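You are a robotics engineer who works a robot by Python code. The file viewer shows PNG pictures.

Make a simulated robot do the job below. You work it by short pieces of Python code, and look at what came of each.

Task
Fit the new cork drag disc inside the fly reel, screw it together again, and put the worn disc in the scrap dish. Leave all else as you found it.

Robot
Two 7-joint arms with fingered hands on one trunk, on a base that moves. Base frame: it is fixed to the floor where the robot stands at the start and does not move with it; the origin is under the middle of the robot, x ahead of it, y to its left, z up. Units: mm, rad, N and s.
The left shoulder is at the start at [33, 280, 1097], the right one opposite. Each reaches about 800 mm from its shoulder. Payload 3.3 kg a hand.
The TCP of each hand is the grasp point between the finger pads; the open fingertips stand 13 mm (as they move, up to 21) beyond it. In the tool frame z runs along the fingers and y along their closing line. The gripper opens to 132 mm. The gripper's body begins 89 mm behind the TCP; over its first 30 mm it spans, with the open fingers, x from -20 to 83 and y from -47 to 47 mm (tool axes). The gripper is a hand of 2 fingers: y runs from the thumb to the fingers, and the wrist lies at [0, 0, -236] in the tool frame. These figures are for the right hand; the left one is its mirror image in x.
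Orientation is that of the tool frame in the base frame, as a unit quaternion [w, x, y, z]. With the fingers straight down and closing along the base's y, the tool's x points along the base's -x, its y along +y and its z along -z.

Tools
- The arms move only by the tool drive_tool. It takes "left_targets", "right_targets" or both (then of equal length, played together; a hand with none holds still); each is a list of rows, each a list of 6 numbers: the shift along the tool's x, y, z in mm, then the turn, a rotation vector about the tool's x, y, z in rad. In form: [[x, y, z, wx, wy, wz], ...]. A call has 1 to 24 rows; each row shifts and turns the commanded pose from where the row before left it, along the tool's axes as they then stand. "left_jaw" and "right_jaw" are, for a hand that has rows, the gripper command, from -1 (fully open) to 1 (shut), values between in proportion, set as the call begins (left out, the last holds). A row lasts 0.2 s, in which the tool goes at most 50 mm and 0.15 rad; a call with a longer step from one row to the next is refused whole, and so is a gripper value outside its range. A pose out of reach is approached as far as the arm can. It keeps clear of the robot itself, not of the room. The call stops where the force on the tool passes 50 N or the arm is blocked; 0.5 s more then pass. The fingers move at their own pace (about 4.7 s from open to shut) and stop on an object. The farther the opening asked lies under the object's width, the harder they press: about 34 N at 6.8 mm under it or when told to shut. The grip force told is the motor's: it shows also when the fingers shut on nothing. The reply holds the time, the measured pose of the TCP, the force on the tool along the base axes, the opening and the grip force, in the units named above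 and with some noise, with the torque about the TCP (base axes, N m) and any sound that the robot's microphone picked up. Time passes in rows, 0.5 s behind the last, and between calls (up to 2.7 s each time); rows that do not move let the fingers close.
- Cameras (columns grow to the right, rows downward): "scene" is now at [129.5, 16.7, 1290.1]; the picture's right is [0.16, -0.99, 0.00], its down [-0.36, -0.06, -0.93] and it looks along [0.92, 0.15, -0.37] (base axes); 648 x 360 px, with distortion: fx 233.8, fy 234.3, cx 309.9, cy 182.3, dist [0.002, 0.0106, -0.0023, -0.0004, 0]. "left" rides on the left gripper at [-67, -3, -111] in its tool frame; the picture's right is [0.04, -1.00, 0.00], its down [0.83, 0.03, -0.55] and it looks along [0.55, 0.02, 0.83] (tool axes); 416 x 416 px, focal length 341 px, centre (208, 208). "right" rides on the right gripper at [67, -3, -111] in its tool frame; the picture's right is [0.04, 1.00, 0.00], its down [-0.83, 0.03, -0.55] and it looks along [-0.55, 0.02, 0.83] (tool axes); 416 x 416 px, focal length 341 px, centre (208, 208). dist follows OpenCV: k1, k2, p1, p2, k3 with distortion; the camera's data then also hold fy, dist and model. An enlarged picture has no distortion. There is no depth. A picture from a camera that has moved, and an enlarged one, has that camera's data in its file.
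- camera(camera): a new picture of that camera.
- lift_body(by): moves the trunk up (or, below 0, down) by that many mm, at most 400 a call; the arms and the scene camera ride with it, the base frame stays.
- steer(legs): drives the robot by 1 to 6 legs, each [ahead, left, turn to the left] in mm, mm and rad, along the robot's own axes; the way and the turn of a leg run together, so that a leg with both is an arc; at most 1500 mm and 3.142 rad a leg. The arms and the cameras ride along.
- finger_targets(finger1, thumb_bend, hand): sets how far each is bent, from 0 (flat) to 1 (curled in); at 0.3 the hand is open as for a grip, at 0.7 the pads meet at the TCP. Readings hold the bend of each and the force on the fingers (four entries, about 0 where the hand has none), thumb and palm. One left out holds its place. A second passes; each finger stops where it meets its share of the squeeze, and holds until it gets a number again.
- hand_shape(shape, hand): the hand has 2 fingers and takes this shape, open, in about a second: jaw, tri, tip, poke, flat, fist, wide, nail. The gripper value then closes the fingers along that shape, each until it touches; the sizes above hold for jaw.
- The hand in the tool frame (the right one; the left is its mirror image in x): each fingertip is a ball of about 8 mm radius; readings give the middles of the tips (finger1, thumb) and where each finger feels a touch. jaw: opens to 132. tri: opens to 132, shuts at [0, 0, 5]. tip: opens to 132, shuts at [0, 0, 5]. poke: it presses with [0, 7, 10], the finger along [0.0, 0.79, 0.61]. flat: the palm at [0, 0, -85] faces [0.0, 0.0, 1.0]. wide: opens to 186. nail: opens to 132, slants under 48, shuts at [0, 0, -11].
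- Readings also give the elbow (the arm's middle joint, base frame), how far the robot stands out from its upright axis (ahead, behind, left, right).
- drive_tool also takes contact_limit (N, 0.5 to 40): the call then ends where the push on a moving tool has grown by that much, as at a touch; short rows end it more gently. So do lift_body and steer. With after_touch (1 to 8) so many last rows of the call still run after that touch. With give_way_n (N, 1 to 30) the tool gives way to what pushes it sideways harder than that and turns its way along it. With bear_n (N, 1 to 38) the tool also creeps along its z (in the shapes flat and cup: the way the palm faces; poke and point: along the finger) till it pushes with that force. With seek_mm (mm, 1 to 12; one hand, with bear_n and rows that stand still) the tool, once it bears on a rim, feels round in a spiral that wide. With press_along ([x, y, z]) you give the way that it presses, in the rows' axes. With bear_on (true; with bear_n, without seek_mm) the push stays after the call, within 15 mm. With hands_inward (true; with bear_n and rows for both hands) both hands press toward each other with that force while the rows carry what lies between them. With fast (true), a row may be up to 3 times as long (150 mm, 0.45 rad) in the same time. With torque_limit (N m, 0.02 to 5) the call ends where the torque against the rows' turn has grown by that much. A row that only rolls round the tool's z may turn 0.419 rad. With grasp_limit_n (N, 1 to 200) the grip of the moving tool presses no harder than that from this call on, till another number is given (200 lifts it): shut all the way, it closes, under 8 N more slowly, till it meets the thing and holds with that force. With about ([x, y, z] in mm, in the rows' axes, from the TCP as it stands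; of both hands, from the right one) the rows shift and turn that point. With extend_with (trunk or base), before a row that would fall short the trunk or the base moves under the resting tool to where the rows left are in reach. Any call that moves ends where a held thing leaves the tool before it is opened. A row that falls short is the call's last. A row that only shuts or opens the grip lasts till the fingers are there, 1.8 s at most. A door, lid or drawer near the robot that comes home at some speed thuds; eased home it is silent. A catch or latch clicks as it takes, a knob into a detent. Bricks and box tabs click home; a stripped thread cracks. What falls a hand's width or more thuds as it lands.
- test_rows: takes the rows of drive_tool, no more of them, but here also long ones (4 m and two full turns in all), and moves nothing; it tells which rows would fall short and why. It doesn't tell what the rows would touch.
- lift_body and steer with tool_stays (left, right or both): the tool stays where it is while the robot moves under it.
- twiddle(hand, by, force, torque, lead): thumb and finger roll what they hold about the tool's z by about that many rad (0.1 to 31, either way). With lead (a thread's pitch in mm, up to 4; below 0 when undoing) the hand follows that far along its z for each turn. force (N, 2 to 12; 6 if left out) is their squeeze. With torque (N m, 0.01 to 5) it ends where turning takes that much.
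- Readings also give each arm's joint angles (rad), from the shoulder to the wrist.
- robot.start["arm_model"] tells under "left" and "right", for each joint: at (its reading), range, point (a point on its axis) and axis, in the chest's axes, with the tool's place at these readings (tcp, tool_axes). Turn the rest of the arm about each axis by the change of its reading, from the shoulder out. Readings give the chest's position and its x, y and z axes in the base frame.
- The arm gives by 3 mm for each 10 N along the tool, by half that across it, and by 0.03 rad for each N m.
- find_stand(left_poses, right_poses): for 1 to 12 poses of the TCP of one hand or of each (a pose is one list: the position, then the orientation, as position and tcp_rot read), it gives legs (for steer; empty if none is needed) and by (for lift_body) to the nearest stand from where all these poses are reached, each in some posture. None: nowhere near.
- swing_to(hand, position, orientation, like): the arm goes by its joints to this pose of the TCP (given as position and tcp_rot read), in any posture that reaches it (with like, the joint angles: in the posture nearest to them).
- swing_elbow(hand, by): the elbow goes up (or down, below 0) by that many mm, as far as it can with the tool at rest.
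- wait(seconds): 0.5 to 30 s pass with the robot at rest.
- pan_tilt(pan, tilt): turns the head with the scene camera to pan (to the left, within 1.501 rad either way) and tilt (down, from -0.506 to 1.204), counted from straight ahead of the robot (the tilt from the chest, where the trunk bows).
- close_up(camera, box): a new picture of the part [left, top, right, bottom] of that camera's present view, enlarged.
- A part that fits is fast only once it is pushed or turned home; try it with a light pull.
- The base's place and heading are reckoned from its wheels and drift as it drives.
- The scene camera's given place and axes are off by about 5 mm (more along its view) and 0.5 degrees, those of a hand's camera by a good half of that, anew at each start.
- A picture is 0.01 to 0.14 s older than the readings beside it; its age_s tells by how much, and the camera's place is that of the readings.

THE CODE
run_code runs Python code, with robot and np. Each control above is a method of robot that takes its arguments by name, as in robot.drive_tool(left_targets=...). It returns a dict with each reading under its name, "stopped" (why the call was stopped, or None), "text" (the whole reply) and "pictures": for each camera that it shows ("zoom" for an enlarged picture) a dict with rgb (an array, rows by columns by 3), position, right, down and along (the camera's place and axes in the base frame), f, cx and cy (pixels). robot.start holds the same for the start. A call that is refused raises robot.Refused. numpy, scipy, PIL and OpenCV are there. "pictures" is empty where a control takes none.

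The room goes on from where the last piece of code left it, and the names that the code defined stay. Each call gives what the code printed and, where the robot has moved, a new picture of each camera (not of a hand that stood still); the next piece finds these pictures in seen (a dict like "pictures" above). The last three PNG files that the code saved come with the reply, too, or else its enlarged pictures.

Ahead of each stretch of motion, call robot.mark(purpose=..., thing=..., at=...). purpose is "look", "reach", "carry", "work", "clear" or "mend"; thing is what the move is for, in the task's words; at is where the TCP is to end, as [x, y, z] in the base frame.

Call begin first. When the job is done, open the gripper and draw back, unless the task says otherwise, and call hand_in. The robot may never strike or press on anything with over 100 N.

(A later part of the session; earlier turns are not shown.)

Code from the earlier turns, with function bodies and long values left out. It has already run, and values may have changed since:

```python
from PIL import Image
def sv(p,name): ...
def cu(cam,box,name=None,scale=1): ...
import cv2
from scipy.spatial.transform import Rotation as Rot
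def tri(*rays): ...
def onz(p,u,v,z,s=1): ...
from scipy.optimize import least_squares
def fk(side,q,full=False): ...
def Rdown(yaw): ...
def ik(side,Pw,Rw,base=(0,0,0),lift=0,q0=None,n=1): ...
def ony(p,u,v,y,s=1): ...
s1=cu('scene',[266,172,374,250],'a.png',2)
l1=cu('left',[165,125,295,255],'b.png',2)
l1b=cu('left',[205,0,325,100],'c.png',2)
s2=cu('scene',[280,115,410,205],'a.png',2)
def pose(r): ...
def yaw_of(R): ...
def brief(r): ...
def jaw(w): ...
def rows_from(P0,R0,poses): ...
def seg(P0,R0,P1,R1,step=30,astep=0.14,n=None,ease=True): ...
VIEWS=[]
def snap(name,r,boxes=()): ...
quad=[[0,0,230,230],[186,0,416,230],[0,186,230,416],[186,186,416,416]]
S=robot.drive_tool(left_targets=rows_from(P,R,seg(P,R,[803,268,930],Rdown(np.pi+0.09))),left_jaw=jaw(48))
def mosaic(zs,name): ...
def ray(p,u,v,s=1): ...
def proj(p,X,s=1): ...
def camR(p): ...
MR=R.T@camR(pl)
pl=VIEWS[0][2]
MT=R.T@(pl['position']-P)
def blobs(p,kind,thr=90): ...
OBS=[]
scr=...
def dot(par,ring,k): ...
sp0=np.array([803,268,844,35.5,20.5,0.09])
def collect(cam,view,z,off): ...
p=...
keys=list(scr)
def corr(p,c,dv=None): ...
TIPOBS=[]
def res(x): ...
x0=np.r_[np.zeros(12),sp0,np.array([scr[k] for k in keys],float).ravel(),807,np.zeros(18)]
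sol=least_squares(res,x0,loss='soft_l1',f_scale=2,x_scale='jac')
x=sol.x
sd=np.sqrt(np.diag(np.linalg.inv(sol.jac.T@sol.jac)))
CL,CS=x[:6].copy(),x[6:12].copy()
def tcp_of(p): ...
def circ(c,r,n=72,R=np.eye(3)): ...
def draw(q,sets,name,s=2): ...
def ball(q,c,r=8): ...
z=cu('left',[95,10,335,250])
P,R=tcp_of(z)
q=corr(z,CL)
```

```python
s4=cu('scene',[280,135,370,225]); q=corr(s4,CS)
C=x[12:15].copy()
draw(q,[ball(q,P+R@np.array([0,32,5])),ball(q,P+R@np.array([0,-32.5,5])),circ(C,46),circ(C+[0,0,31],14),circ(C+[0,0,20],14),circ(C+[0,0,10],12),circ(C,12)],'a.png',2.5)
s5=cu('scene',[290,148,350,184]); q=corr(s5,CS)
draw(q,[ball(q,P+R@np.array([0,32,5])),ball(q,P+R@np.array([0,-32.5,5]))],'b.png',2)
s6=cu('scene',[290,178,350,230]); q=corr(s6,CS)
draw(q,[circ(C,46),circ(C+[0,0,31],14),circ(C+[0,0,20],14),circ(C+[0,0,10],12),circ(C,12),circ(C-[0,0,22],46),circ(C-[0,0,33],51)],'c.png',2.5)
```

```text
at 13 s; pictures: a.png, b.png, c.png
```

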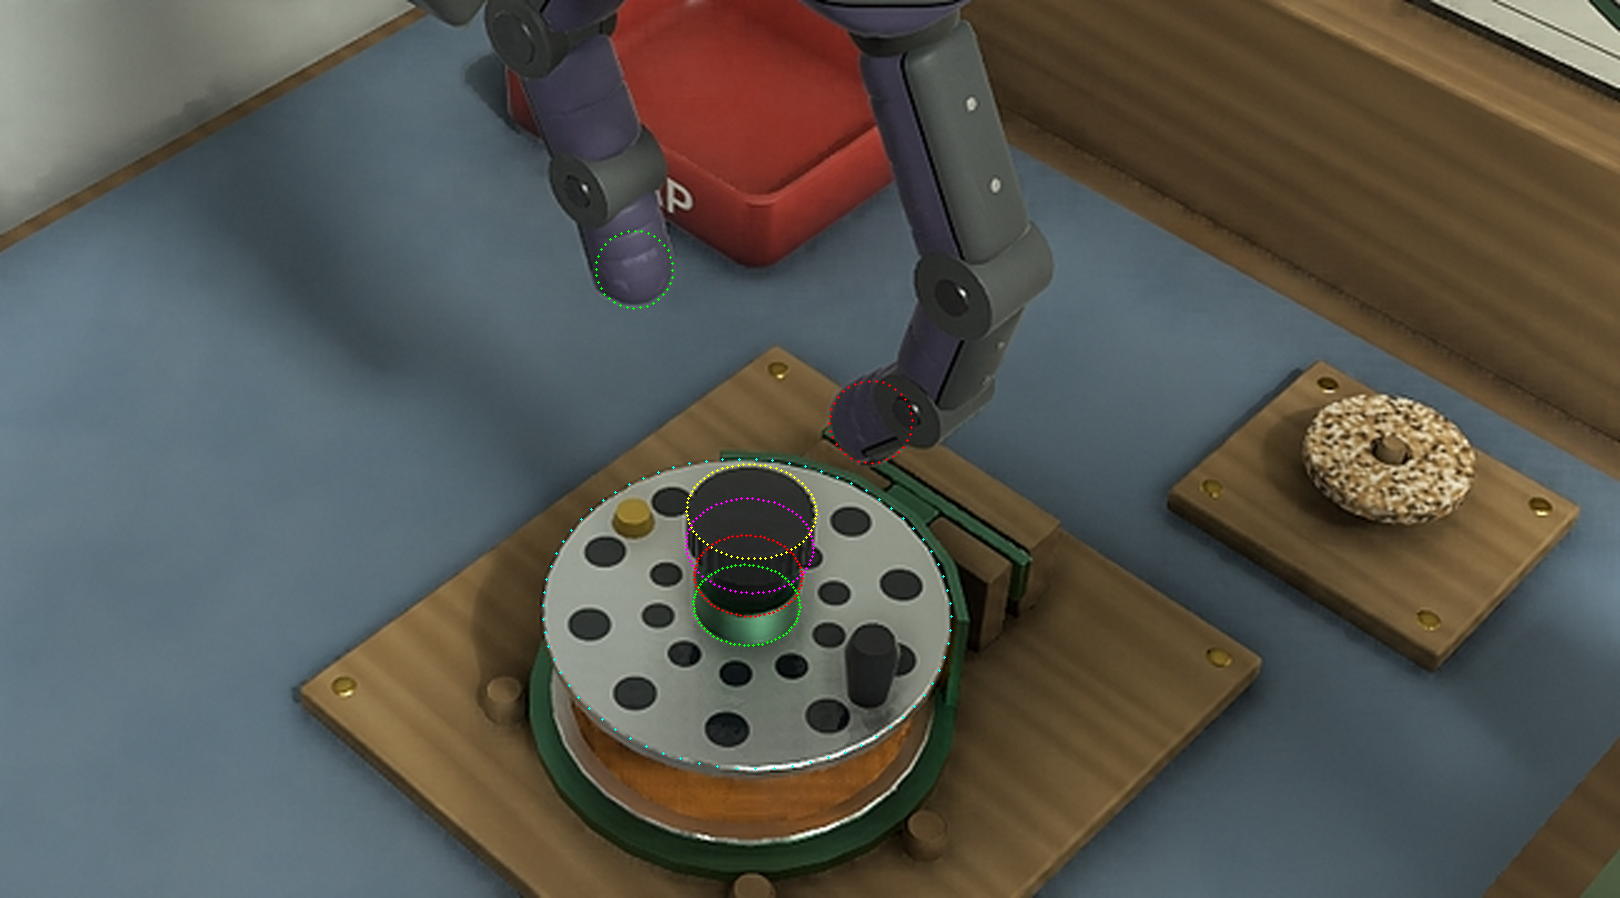

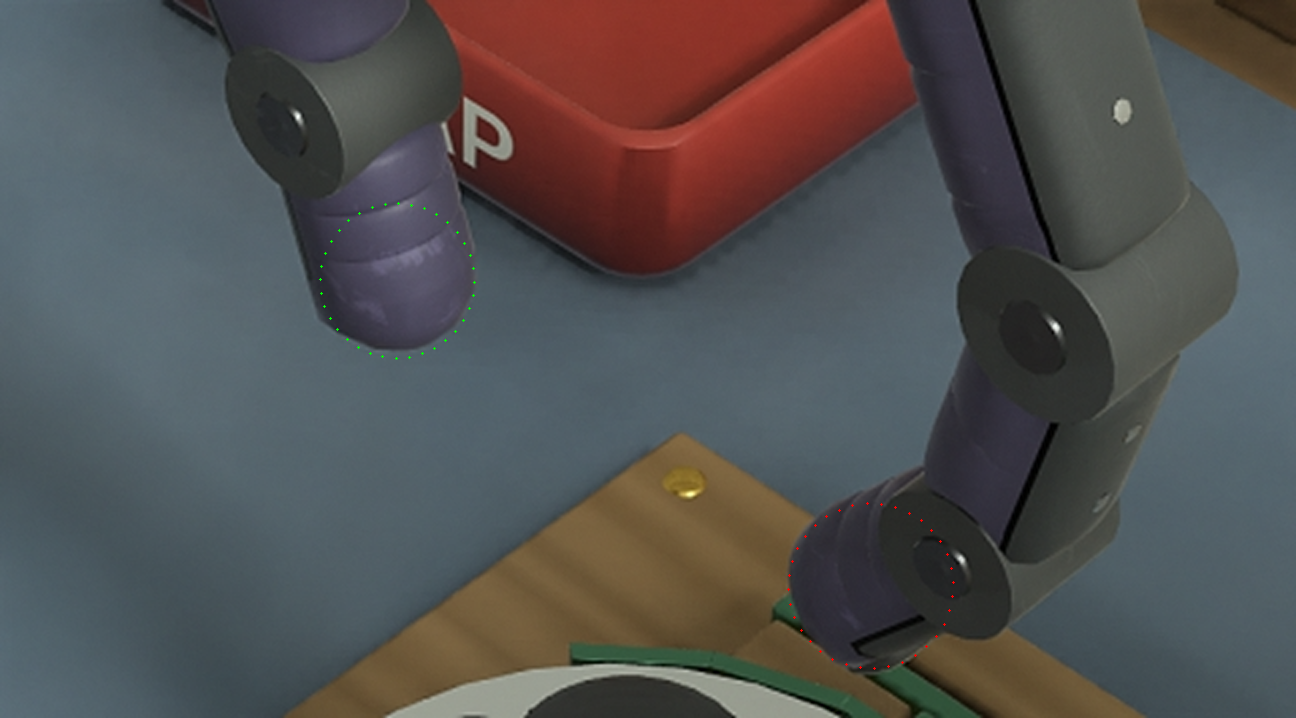

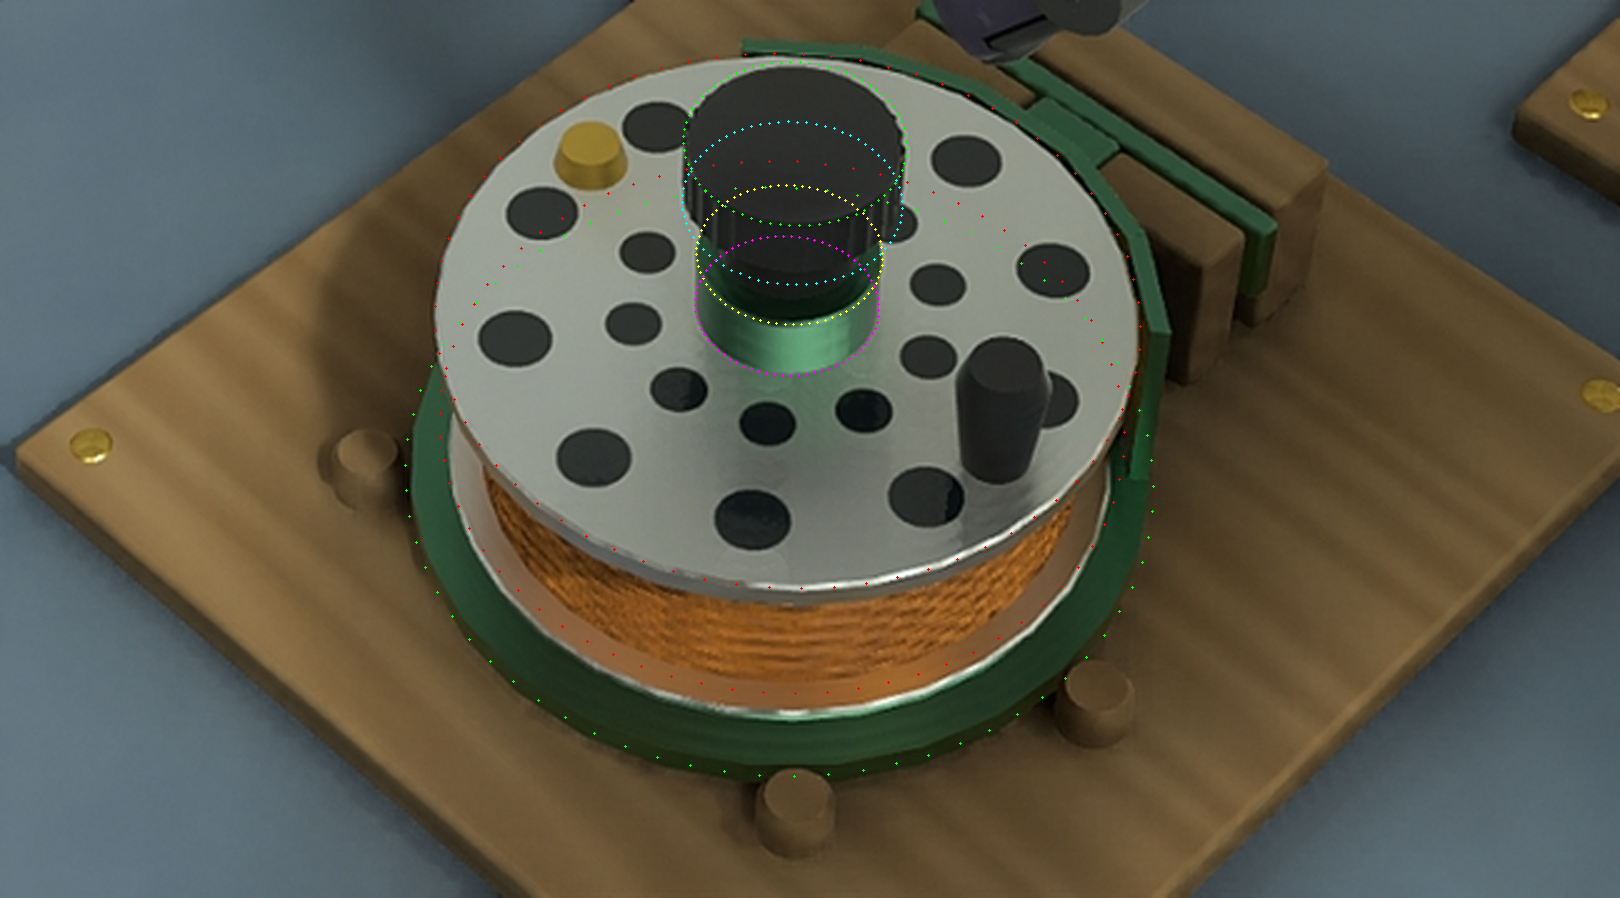

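```python
YAW=np.pi+0.087
AX=np.array([804.3,266.3])
def now():
    p=robot.camera(camera='left')['pictures']['left']; return tcp_of(p)
def go(wps,step=30,astep=0.14,hold=0,**kw):
    """wps: list of (pos,yaw[,step])"""
    global S
    P0,R0=now(); P,R=P0,R0; poses=[]
    for w in wps:
        R1=Rdown(w[1]) if np.isscalar(w[1]) else w[1]
        poses+=seg(P,R,w[0],R1,step=w[2] if len(w)>2 else step,astep=astep,ease=(w[3] if len(w)>3 else True)); P,R=poses[-1]
    rows=rows_from(P0,R0,poses)+[[0.]*6]*hold
    assert len(rows)<=24,len(rows)
    S=robot.drive_tool(left_targets=rows,**kw); brief(S)
    P,R=now(); print('   now',P,'yaw %.3f'%yaw_of(R),R[:,2],len(rows),'rows')
    return S
robot.mark(purpose='reach',thing='knob of the fly reel',at=[*AX,878])
go([([*AX,878],YAW,14)])
def look(setsL=(),setsS=None,boxL=[108,80,308,280],boxS=[284,168,356,232],tips=True):
    z=cu('left',boxL); P,R=tcp_of(z); q=corr(z,CL)
    w=S['left_grip_width']/2+8
    tp=[P+R@np.array([0,w,5]),P+R@np.array([0,-w-0.7,5])] if tips else []
    draw(q,list(setsL)+[ball(q,t) for t in tp],'a.png',2.2)
    q2=corr(cu('scene',boxS),CS)
    draw(q2,list(setsL if setsS is None else setsS)+[ball(q2,t) for t in tp],'b.png',2.2)
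    return q,q2
qL,qS=look([circ([*AX,877.5],14),circ([*AX,847],46)])
```

```text
t 14.8 P [805.  267.3 877.5] yaw 3.220 z [-0.004  0.002 -1.   ] F [0.0, 0.6, -0.2] M [0.02, 0.02, 0.04] w 48.6 g 0.1 stop None
   tips [[-0.5, 31.6, 5.4], [1.2, -32.5, 4.5]] q [2.499, 0.988, -2.264, 2.37, -1.304, 0.356, 1.485] elbow [701.4, 442.4, 1221.8] chest [488.9, -40.8, 1097.6]
   extra {"left joints allow a turn about the tool's z of": [4.363, -1.396]}
   now [804.266 266.128 878.581] yaw 3.221 [-0.003 -0.    -1.   ] 5 rows
at 15 s; pictures: scene, left, a.png, b.png
```

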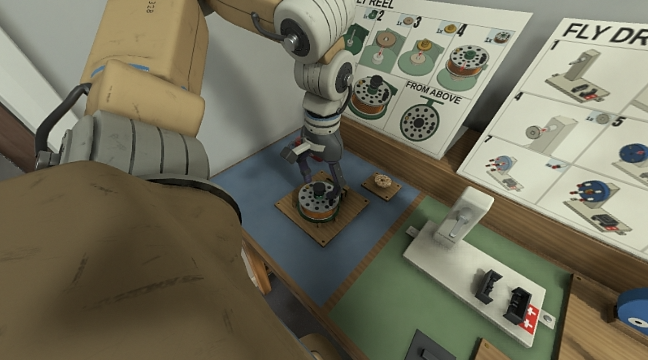

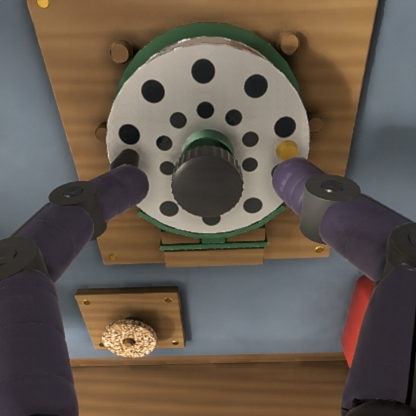

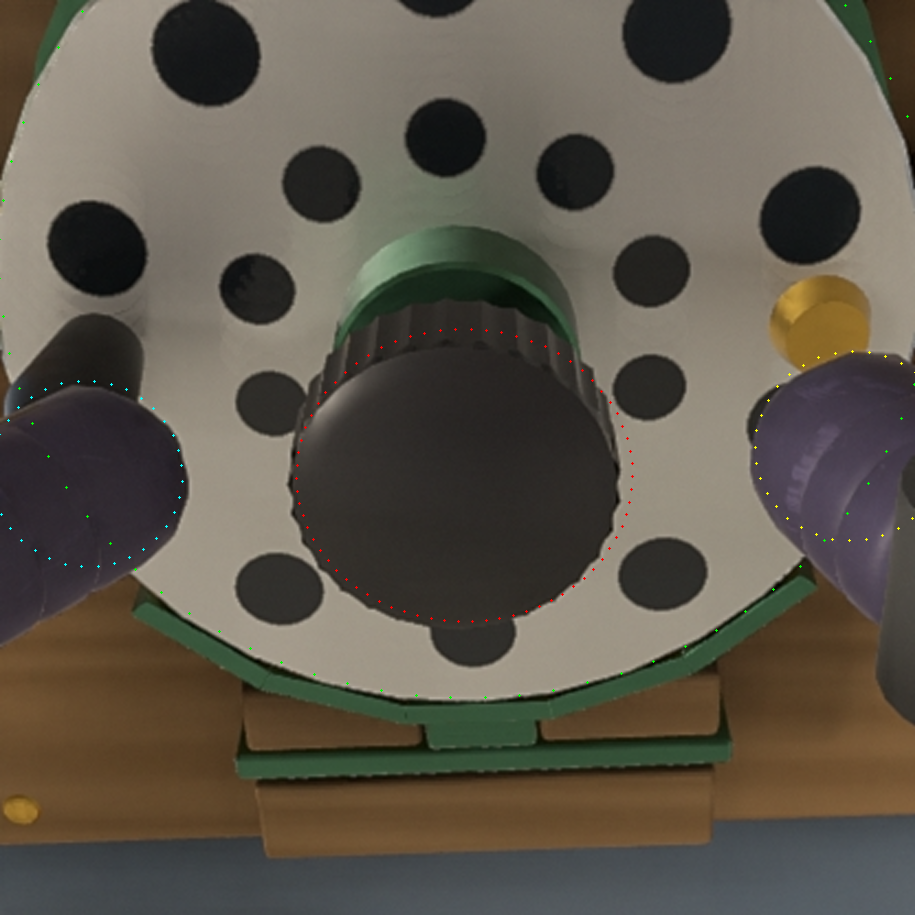

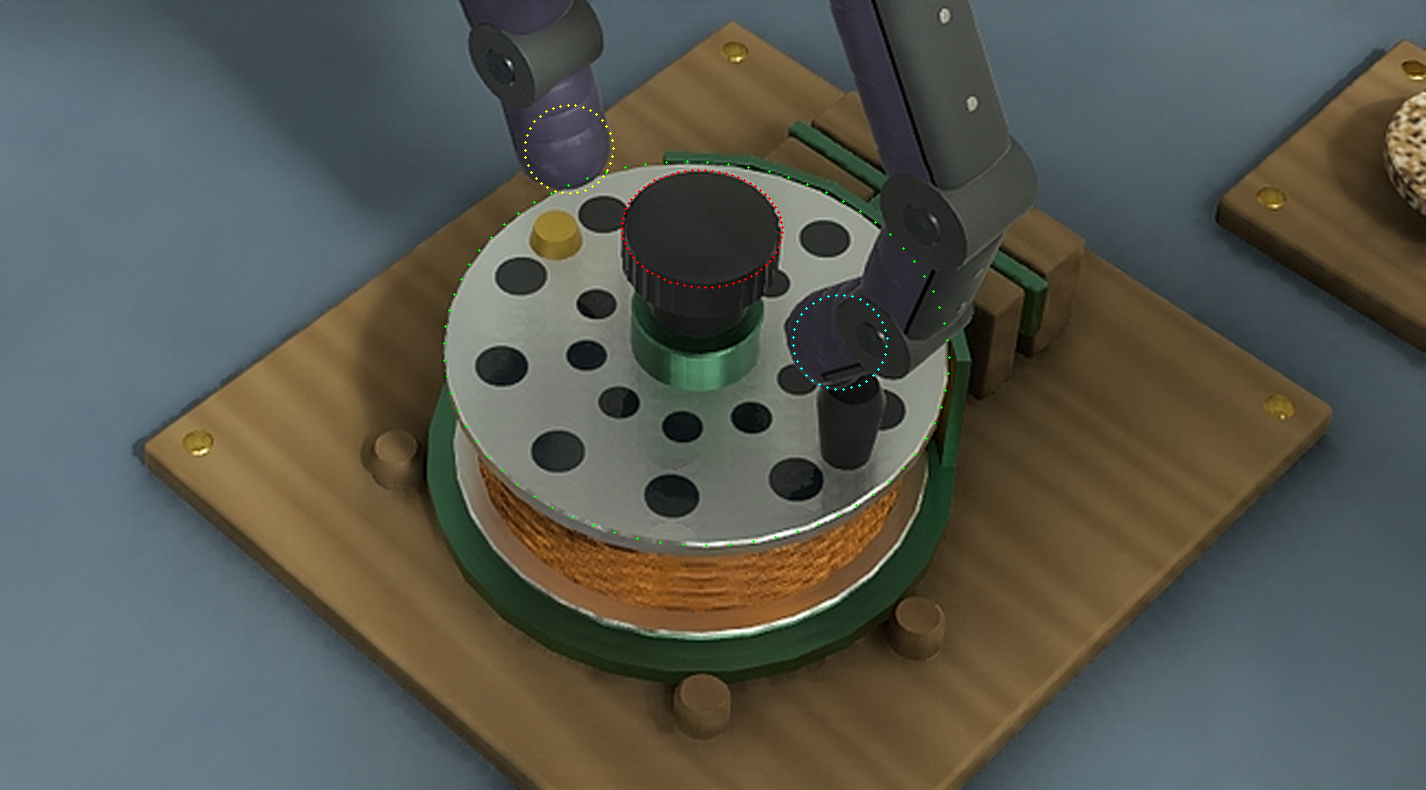

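```python
snap('v3',S,quad)
REF_S=cu('scene',[290,178,350,230]); REF_L=cu('left',[108,80,308,280])
def rel(d,n=1,pre=0,hold=0,dyaw=0,**kw):
    global S
    P,R=now(); R=Rdown(yaw_of(R))
    poses=seg(P,R,P+np.array(d,float),Rot.from_euler('z',dyaw).as_matrix()@R,n=n,ease=False)
    rows=[[0.]*6]*pre+rows_from(P,R,poses)+[[0.]*6]*hold
    S=robot.drive_tool(left_targets=rows,**kw); brief(S)
    P,R=now(); print('   now',P,'yaw %.3f'%yaw_of(R),R[:,2]); return S
rel([0,-0.7,-1.5],pre=2,left_jaw=jaw(33))
robot.mark(purpose='work',thing='knob of the fly reel',at=[*AX,879])
S=robot.twiddle(hand='left',by=-6.28,force=8,lead=-1.5); print(S['text']); brief(S)
qL,qS=look([circ([*AX,877.5],14),circ([*AX,847],46)])
```

```text
t 16.3 P [804.2 265.9 875.8] yaw 3.220 z [-0.004  0.002 -1.   ] F [0.6, -1.1, 0.1] M [0.01, 0.01, -0.02] w 32.0 g 0.0 stop None
   tips [[0.5, 25.4, 6.5], [0.1, -25.9, 5.4]] q [2.492, 0.986, -2.262, 2.372, -1.3, 0.349, 1.491] elbow [703.4, 441.9, 1218.3] chest [488.9, -40.9, 1097.6]
   extra {"left joints allow a turn about the tool's z of": [4.363, -1.396]}
   now [804.893 266.471 875.439] yaw 3.223 [ 0.001 -0.    -1.   ]
t: 48.8
left_position: [804.3, 266.3, 877.4]
left_tcp_rot: [-0.002, 1.0, 0.03, -0.003]
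left_ft_force: [0.6, 1.1, 0.4]
left_mean force: [-0.11, -0.18, -0.04]
left_moment: [-0.01, 0.05, 0.01]
left_grip_width: 30.9
left_grasp_force: 0.0
left_shape: tip
left_bend: [0.6, 0.61]
left_finger forces: [0.0, 0.0, 0.1, 0.0, 0.0, 0.0]
left_fingertips: [[0.3, 24.1, 4.6], [0.7, -24.3, 5.2]]
left_joint angles: [2.314, 1.037, -2.007, 2.374, -1.454, 0.349, 1.477]
left_elbow: [712.5, 446.6, 1193.8]
right_position: [846.5, -206.3, 1042.5]
right_tcp_rot: [-0.001, 0.068, 0.998, -0.002]
right_ft_force: [0.4, 0.1, 0.1]
right_mean force: [0.1, -0.15, 0.1]
right_moment: [0.02, 0.01, 0.02]
right_grip_width: 131.8
right_grasp_force: 0.1
right_shape: jaw
right_bend: [0.3, 0.3]
right_finger forces: [0.0, 0.1, 0.1, 0.0, 0.1, 0.1]
right_fingertips: [[-0.4, 73.8, 4.5], [-0.3, -74.3, 5.1]]
right_joint angles: [2.512, 0.014, -2.002, 1.328, -1.463, 0.941, 1.164]
right_elbow: [662.5, -328.2, 1316.0]
trunk travel left (down, up): [-379.0, 381.0]
robot x, y, heading: [469.4, -44.3, -0.139]
stands out: [441.0, 284.0, 587.0, 340.0]
chest position: [488.9, -40.9, 1097.7]
chest axes: [[0.9886, -0.1358, -0.0647], [0.1359, 0.9907, -0.0015], [0.0643, -0.0073, 0.9979]]
head pan, tilt: [1.0, 0.799]
fingers rolled: -6.283
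strokes: 4
t 48.8 P [804.3 266.3 877.4] yaw 3.202 z [-0.006  0.004 -1.   ] F [0.6, 1.1, 0.4] M [-0.01, 0.05, 0.01] w 30.9 g 0.0 stop None
   tips [[0.3, 24.1, 4.6], [0.7, -24.3, 5.2]] q [2.314, 1.037, -2.007, 2.374, -1.454, 0.349, 1.477] elbow [712.5, 446.6, 1193.8] chest [488.9, -40.9, 1097.7]
   extra {'left_mean force': [-0.11, -0.18, -0.04], 'right_mean force': [0.1, -0.15, 0.1], 'fingers rolled': -6.283, 'strokes': 4}
at 49 s; pictures: scene, left, a.png, b.png
```

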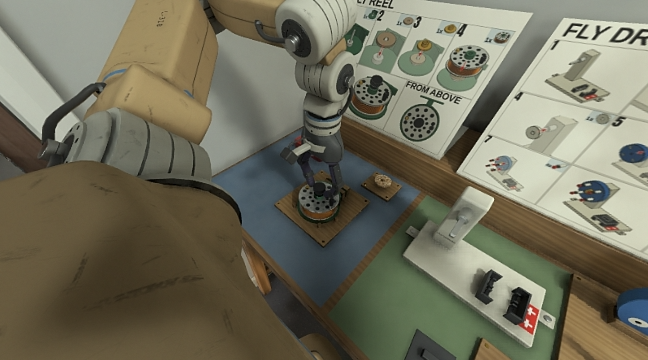

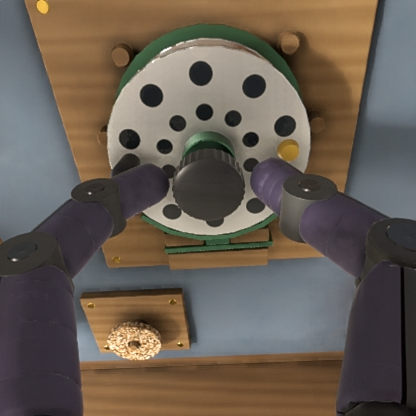

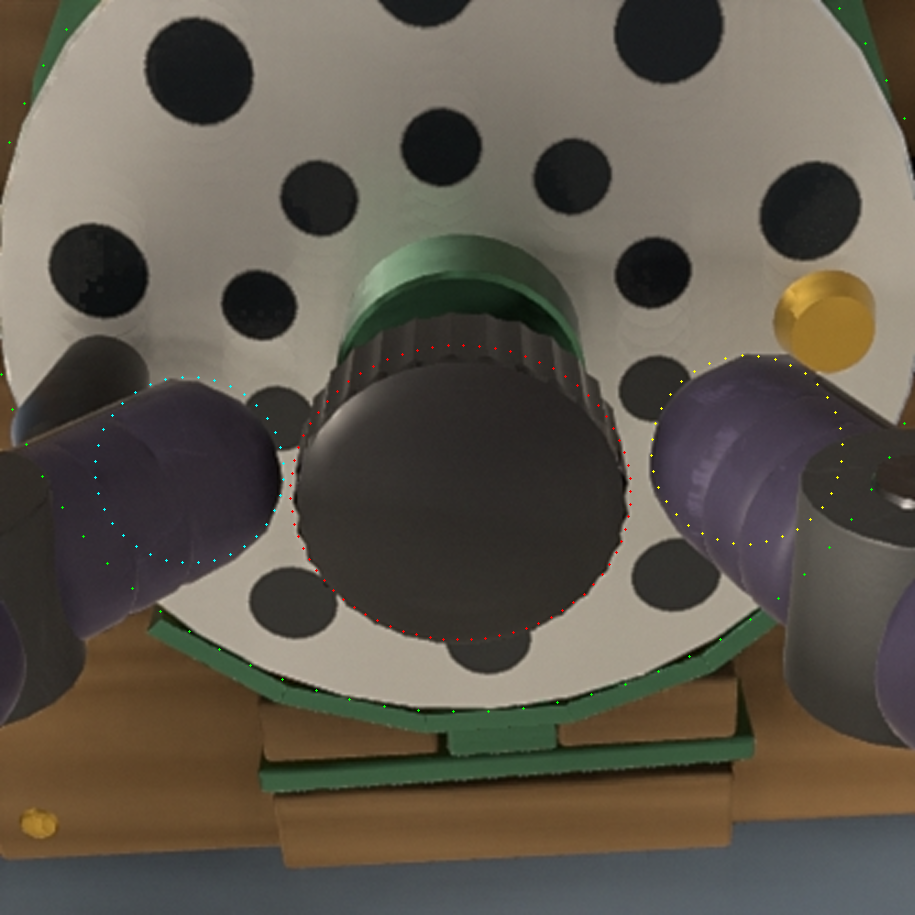

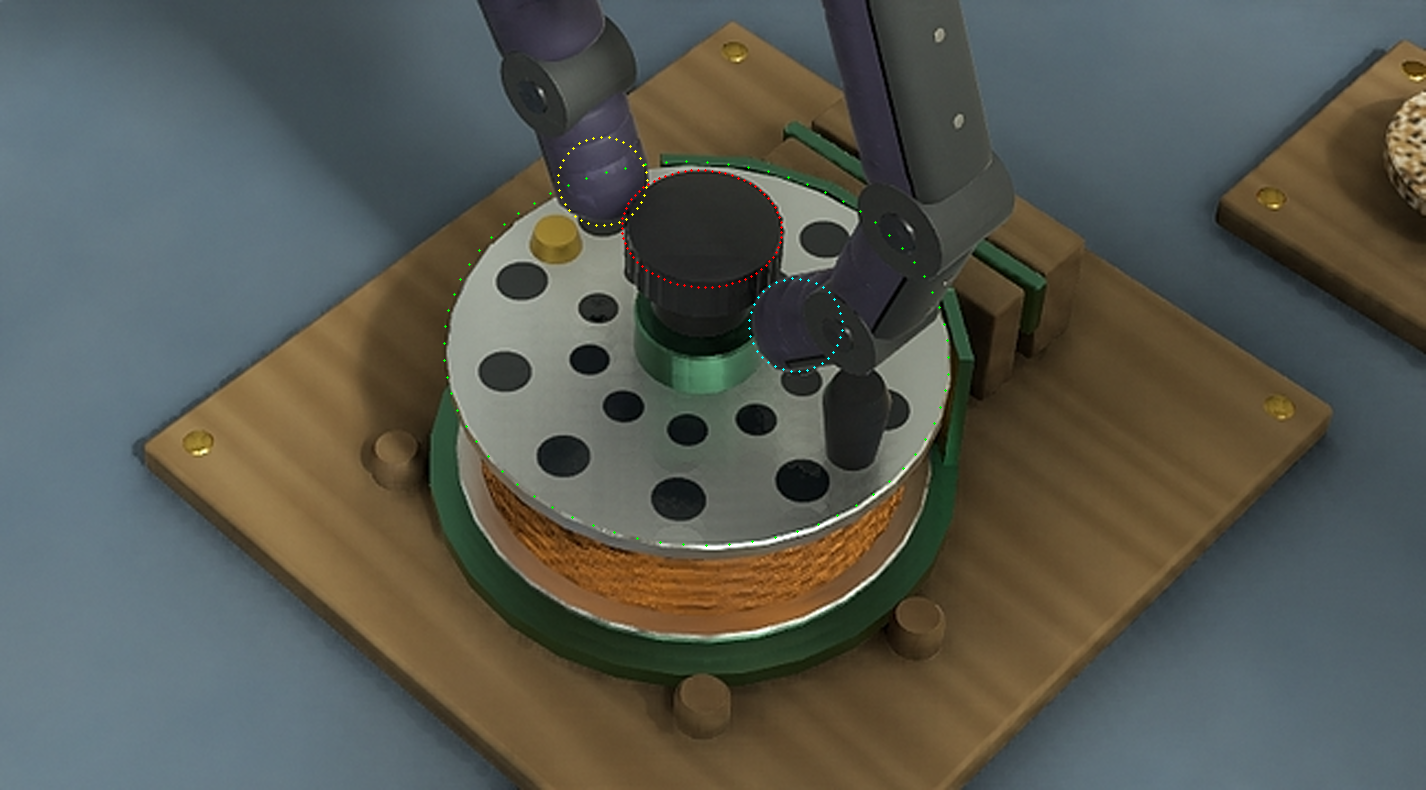

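```python
n6=cu('scene',[290,178,350,230])
def shift(a,b,box,m=10):
    A=cv2.cvtColor(np.asarray(a['rgb']).astype(np.uint8),cv2.COLOR_RGB2GRAY);B=cv2.cvtColor(np.asarray(b['rgb']).astype(np.uint8),cv2.COLOR_RGB2GRAY)
    l,t,r_,bo=box;k=8
    Tm=cv2.resize(A[t:bo,l:r_],None,fx=k,fy=k,interpolation=cv2.INTER_CUBIC);W=cv2.resize(B[t-m:bo+m,l-m:r_+m],None,fx=k,fy=k,interpolation=cv2.INTER_CUBIC)
    R_=cv2.matchTemplate(W,Tm,cv2.TM_CCOEFF_NORMED);_,v,_,loc=cv2.minMaxLoc(R_);return np.array(loc)/k-m,v
print('knob',shift(REF_S,n6,[300,24,366,70]),'dots',shift(REF_S,n6,[185,112,330,225]),'screw',shift(REF_S,n6,[20,165,52,192]))
q=corr(n6,CS); print(proj(q,[*AX,878])-proj(q,[*AX,877]))
z=corr(VIEWS[0][3][2],CL)
print('door/floor',onz(z,237,645-416,0),onz(z,200,830-416,0))
print('table left edge',onz(z,144,658-416,801),onz(z,60,552-416,801))
q=corr(s2,CS); print(onz(q,0,259,801,2),onz(q,328,77,801,2), 'riser',onz(q,1296,604,801,2))
print('dish rim',[onz(q,u,v,826,2) for u,v in [(243,197),(400,107),(600,215),(443,322)]], onz(q,443,371,801,2))
z0=corr(VIEWS[0][3][0],CL); print(tri(ray(q,443,320,2),ray(z0,161,238)),tri(ray(q,597,216,2),ray(z0,88,68)))
cu('scene',[60,0,300,200],'a.png',2)
```

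```text
knob (array([2.   , 0.625]), 0.9300804138183594) dots (array([2.375, 2.375]), 0.95806485414505) screw (array([0.125, 0.   ]), 0.9875969290733337)
[[ 0.109 -2.179]]
door/floor [-311.047  897.568    0.   ] [-1320.385  1363.749     0.   ]
table left edge [614.887 528.858 801.   ] [743.954 543.5   801.   ]
[835.495 548.912 801.   ] [1014.659  565.428  801.   ] riser [1053.621  126.929  801.   ]
dish rim [array([911.365, 491.86 , 826.   ]), array([997.291, 499.116, 826.   ]), array([1006.564,  396.023,  826.   ]), array([919.141, 387.746, 826.   ])] [921.545 389.109 801.   ]
(array([916.557, 385.604, 829.962]), [0.4256234863239426, 0.4256234863238949]) (array([1000.248,  390.105,  830.655]), [1.6844292220222545, 1.6844292220223984])
at 49 s; pictures: a.png
```

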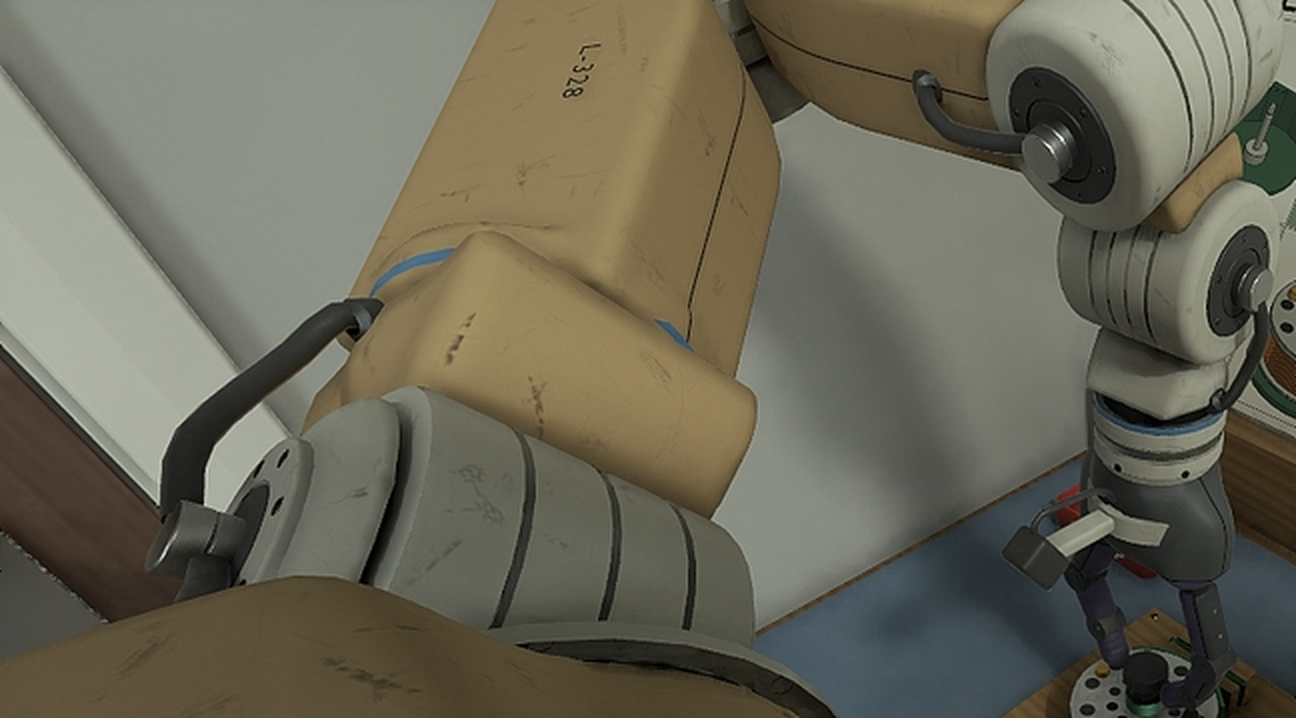

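```python
robot.mark(purpose='work',thing='knob of the fly reel',at=[*AX,882])
S=robot.twiddle(hand='left',by=-25,force=8,lead=-0.9); brief(S)
qL,qS=look([circ([*AX,877.5],14),circ([*AX,847],46)]); print(now())
```

```text
t 110.6 P [804.9 266.6 880.4] yaw 4.247 z [-0.022  0.001 -1.   ] F [0.7, -0.3, -0.3] M [0.01, 0.01, 0.02] w 31.1 g 0.1 stop None
   tips [[0.3, 23.6, 6.3], [-0.1, -24.9, 5.2]] q [2.33, 1.031, -2.019, 2.349, -1.454, 0.374, 2.501] elbow [709.7, 449.4, 1199.0] chest [488.9, -40.9, 1097.7]
   extra {'left_mean force': [-0.39, -0.35, 0.07], 'right_mean force': [-0.22, 0.14, 0.05], 'fingers rolled': -16.755, 'strokes': 6}
(array([804.773, 265.776, 881.178]), array([[ 0.447,  0.894, -0.017],
       [ 0.894, -0.447,  0.003],
       [-0.005, -0.017, -1.   ]]))
at 111 s; pictures: scene, left, a.png, b.png
```

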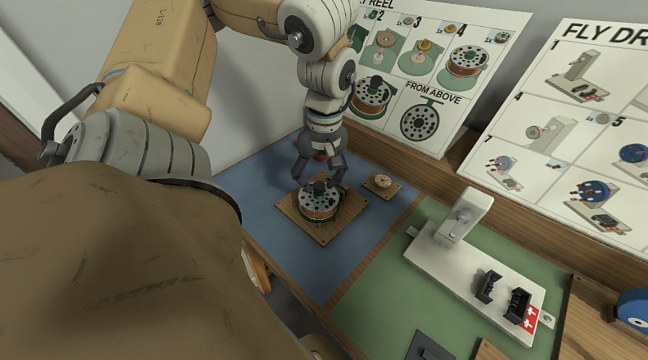

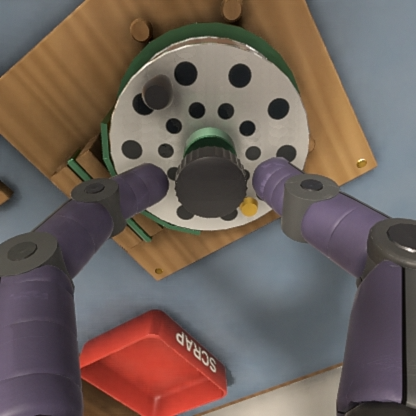

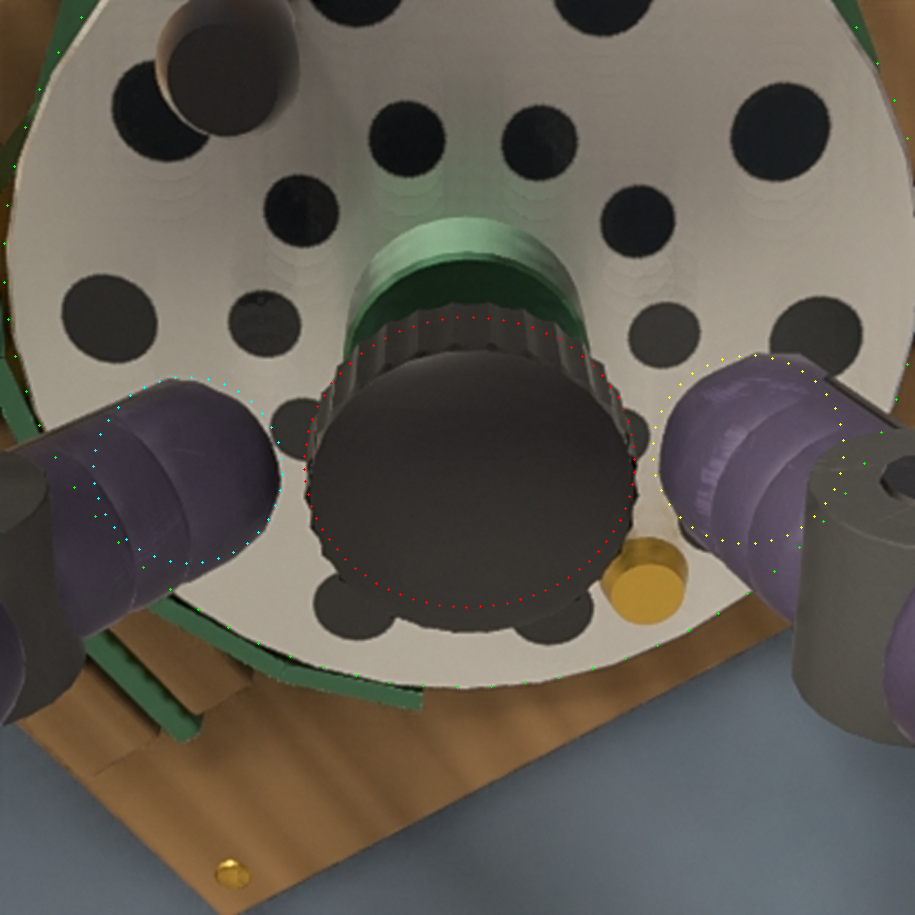

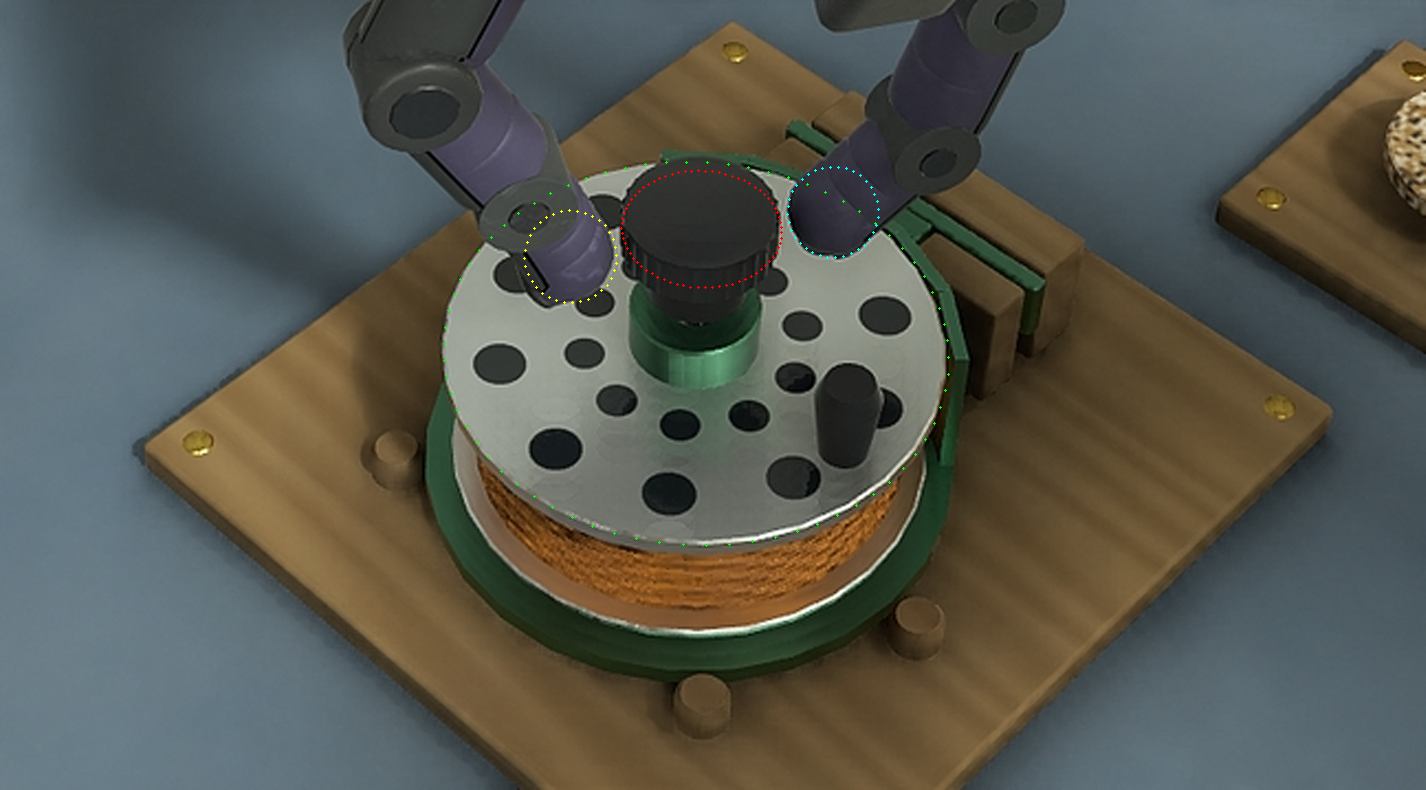

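```python
print(S['text'][-200:])
S=robot.twiddle(hand='left',by=-16,force=8,lead=-1.0); brief(S); print(S['text'][-200:])
qL,qS=look([circ([*AX,877.5],14),circ([*AX,847],46)]); print(now())
```

```text
.0]
chest position: [488.9, -40.9, 1097.7]
chest axes: [[0.9886, -0.1358, -0.0647], [0.136, 0.9907, -0.0015], [0.0643, -0.0073, 0.9979]]
head pan, tilt: [1.0, 0.799]
fingers rolled: -16.755
strokes: 6
t 124.7 P [804.5 264.4 884.1] yaw 4.429 z [-0.022 -0.001 -1.   ] F [-1.0, 0.4, -0.2] M [-0.01, 0.01, 0.0] w 20.4 g 7.5 stop it has come off its thread and is still held
   tips [[0.0, 19.3, 5.3], [0.0, -18.7, 4.4]] q [2.4, 1.011, -2.103, 2.342, -1.405, 0.391, 2.679] elbow [707.9, 446.0, 1208.0] chest [488.4, -41.7, 1097.3]
   extra {'left_touch': [[0.0, 13.7, 4.9], [-0.3, -13.0, 4.8]], 'fingers rolled': -3.316, 'strokes': 2}
 [[0.9886, -0.1358, -0.0645], [0.1359, 0.9907, -0.0015], [0.0641, -0.0073, 0.9979]]
head pan, tilt: [1.0, 0.799]
fingers rolled: -3.316
strokes: 2
stopped: it has come off its thread and is still held
(array([805.435, 264.941, 885.698]), array([[ 0.277,  0.96 , -0.023],
       [ 0.961, -0.278, -0.   ],
       [-0.007, -0.022, -1.   ]]))
at 125 s; pictures: scene, left, a.png, b.png
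```

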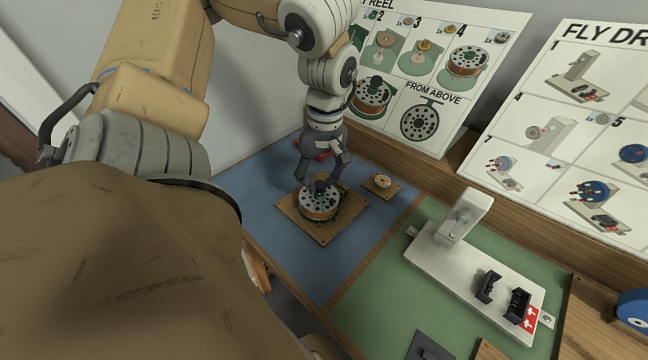

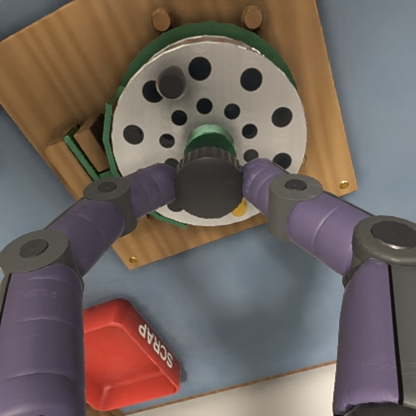

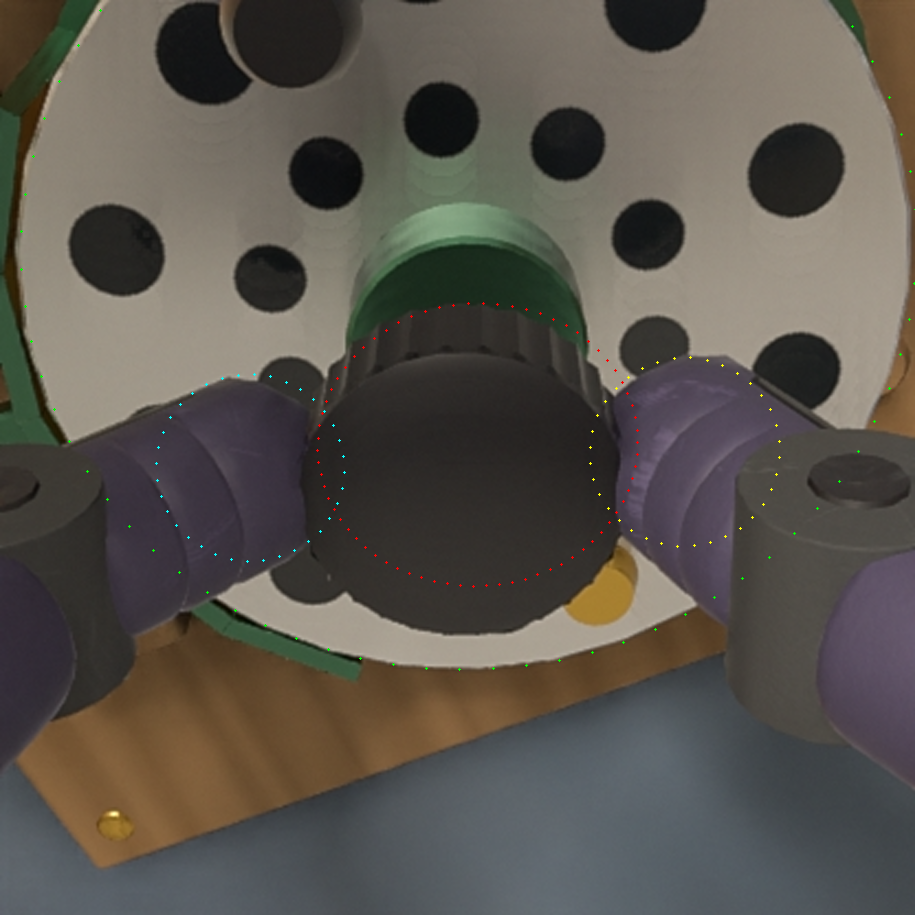

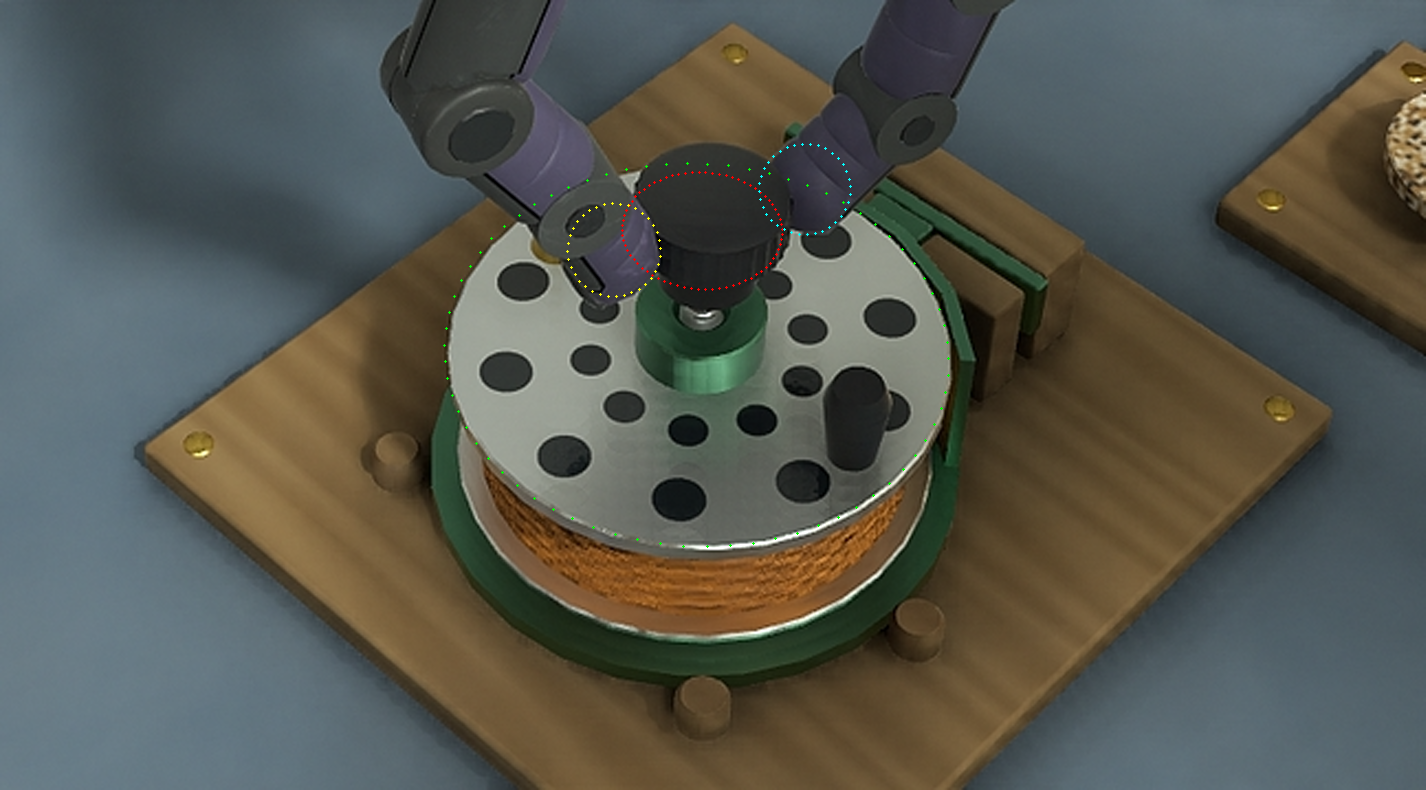

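```python
KNOB_IN_HAND=cu('left',[108,80,308,280])
def arc_poses(P0,R0,P1,R1,z0,z1,bulge=18,vmax=30,v0=7,v1=7,acc=9,astep=0.14):
    """straight up to z0, rounded way to z1 over the goal, straight down to P1"""
    P0=np.array(P0,float);P1=np.array(P1,float)
    A=np.r_[P0[:2],max(z0,P0[2])];B=np.r_[P1[:2],max(z1,P1[2])]
    top=max(A[2],B[2])+bulge
    c=[A,np.r_[A[:2],top],np.r_[A[:2]*.85+B[:2]*.15,top],np.r_[A[:2]*.15+B[:2]*.85,top],np.r_[B[:2],top],B]
    from math import comb
    t=np.linspace(0,1,200)[:,None]; bz=sum(comb(5,i)*t**i*(1-t)**(5-i)*c[i] for i in range(6))
    pts=np.vstack([P0,bz,P1]); s=np.r_[0,np.cumsum(np.linalg.norm(np.diff(pts,axis=0),axis=1)+1e-9)]
    sa,sb,L=s[1],s[-2],s[-1]; rv=Rot.from_matrix(R1@R0.T).as_rotvec(); ang=np.linalg.norm(rv)
    vm=min(vmax,astep*(sb-sa)/max(ang,1e-6))
    g=np.linspace(0,L,600); v=np.minimum.reduce([np.full_like(g,vm),np.sqrt(v0**2+2*acc*np.maximum(g-0.7*sa,0)),np.sqrt(v1**2+2*acc*0.6*(L-g))])
    T=np.r_[0,np.cumsum(np.diff(g)/v[1:])]; n=int(np.ceil(T[-1])); ss=np.interp(np.linspace(0,T[-1],n+1)[1:],T,g)
    return [(np.array([np.interp(x,s,pts[:,k]) for k in range(3)]),Rot.from_rotvec(rv*np.clip((x-sa)/(sb-sa),0,1)).as_matrix()@R0) for x in ss]
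def arc(P1,yaw,z0,z1,hold=0,shape={},**kw):
    global S
    P0,R0=now(); poses=arc_poses(P0,R0,P1,Rdown(yaw) if np.isscalar(yaw) else yaw,z0,z1,**shape)
    rows=rows_from(P0,R0,poses)+[[0.]*6]*hold; assert len(rows)<=24,len(rows)
    t=robot.test_rows(left_targets=rows)['text']; assert 'every row is in reach' in t,t
    S=robot.drive_tool(left_targets=rows,**kw); brief(S)
    P,R=now(); print('   now',P,'yaw %.3f'%yaw_of(R),R[:,2],len(rows),'rows'); return S
KP=np.array([950,320])
robot.mark(purpose='carry',thing='knob of the fly reel',at=[*KP,821])
arc([*KP,829],YAW,897,860,shape=dict(bulge=12))
qL,qS=look([circ([*KP,801],9),circ([*KP,829.5],14)],boxS=[310,135,382,199])
cu('scene',[296,178,344,214],'c.png',1.6);
```

```text
t 127.7 P [950.4 320.4 828.8] yaw 3.224 z [ 0.  0. -1.] F [-0.6, -0.1, -0.1] M [0.01, -0.04, -0.03] w 22.0 g 33.0 stop None
   tips [[0.0, 19.3, 5.3], [-0.2, -16.6, 2.8]] q [2.171, 0.81, -2.351, 1.567, -1.197, 0.358, 0.902] elbow [760.5, 401.7, 1191.7] chest [489.2, -41.6, 1097.5]
   extra {'left_touch': [[-0.4, 14.7, 5.0], [-0.2, -10.8, 4.3]], "left joints allow a turn about the tool's z of": [3.84, -2.094]}
   now [950.083 319.212 829.303] yaw 3.226 [ 0.006  0.001 -1.   ] 13 rows
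at 128 s; pictures: scene, left, a.png, b.png, c.png
```

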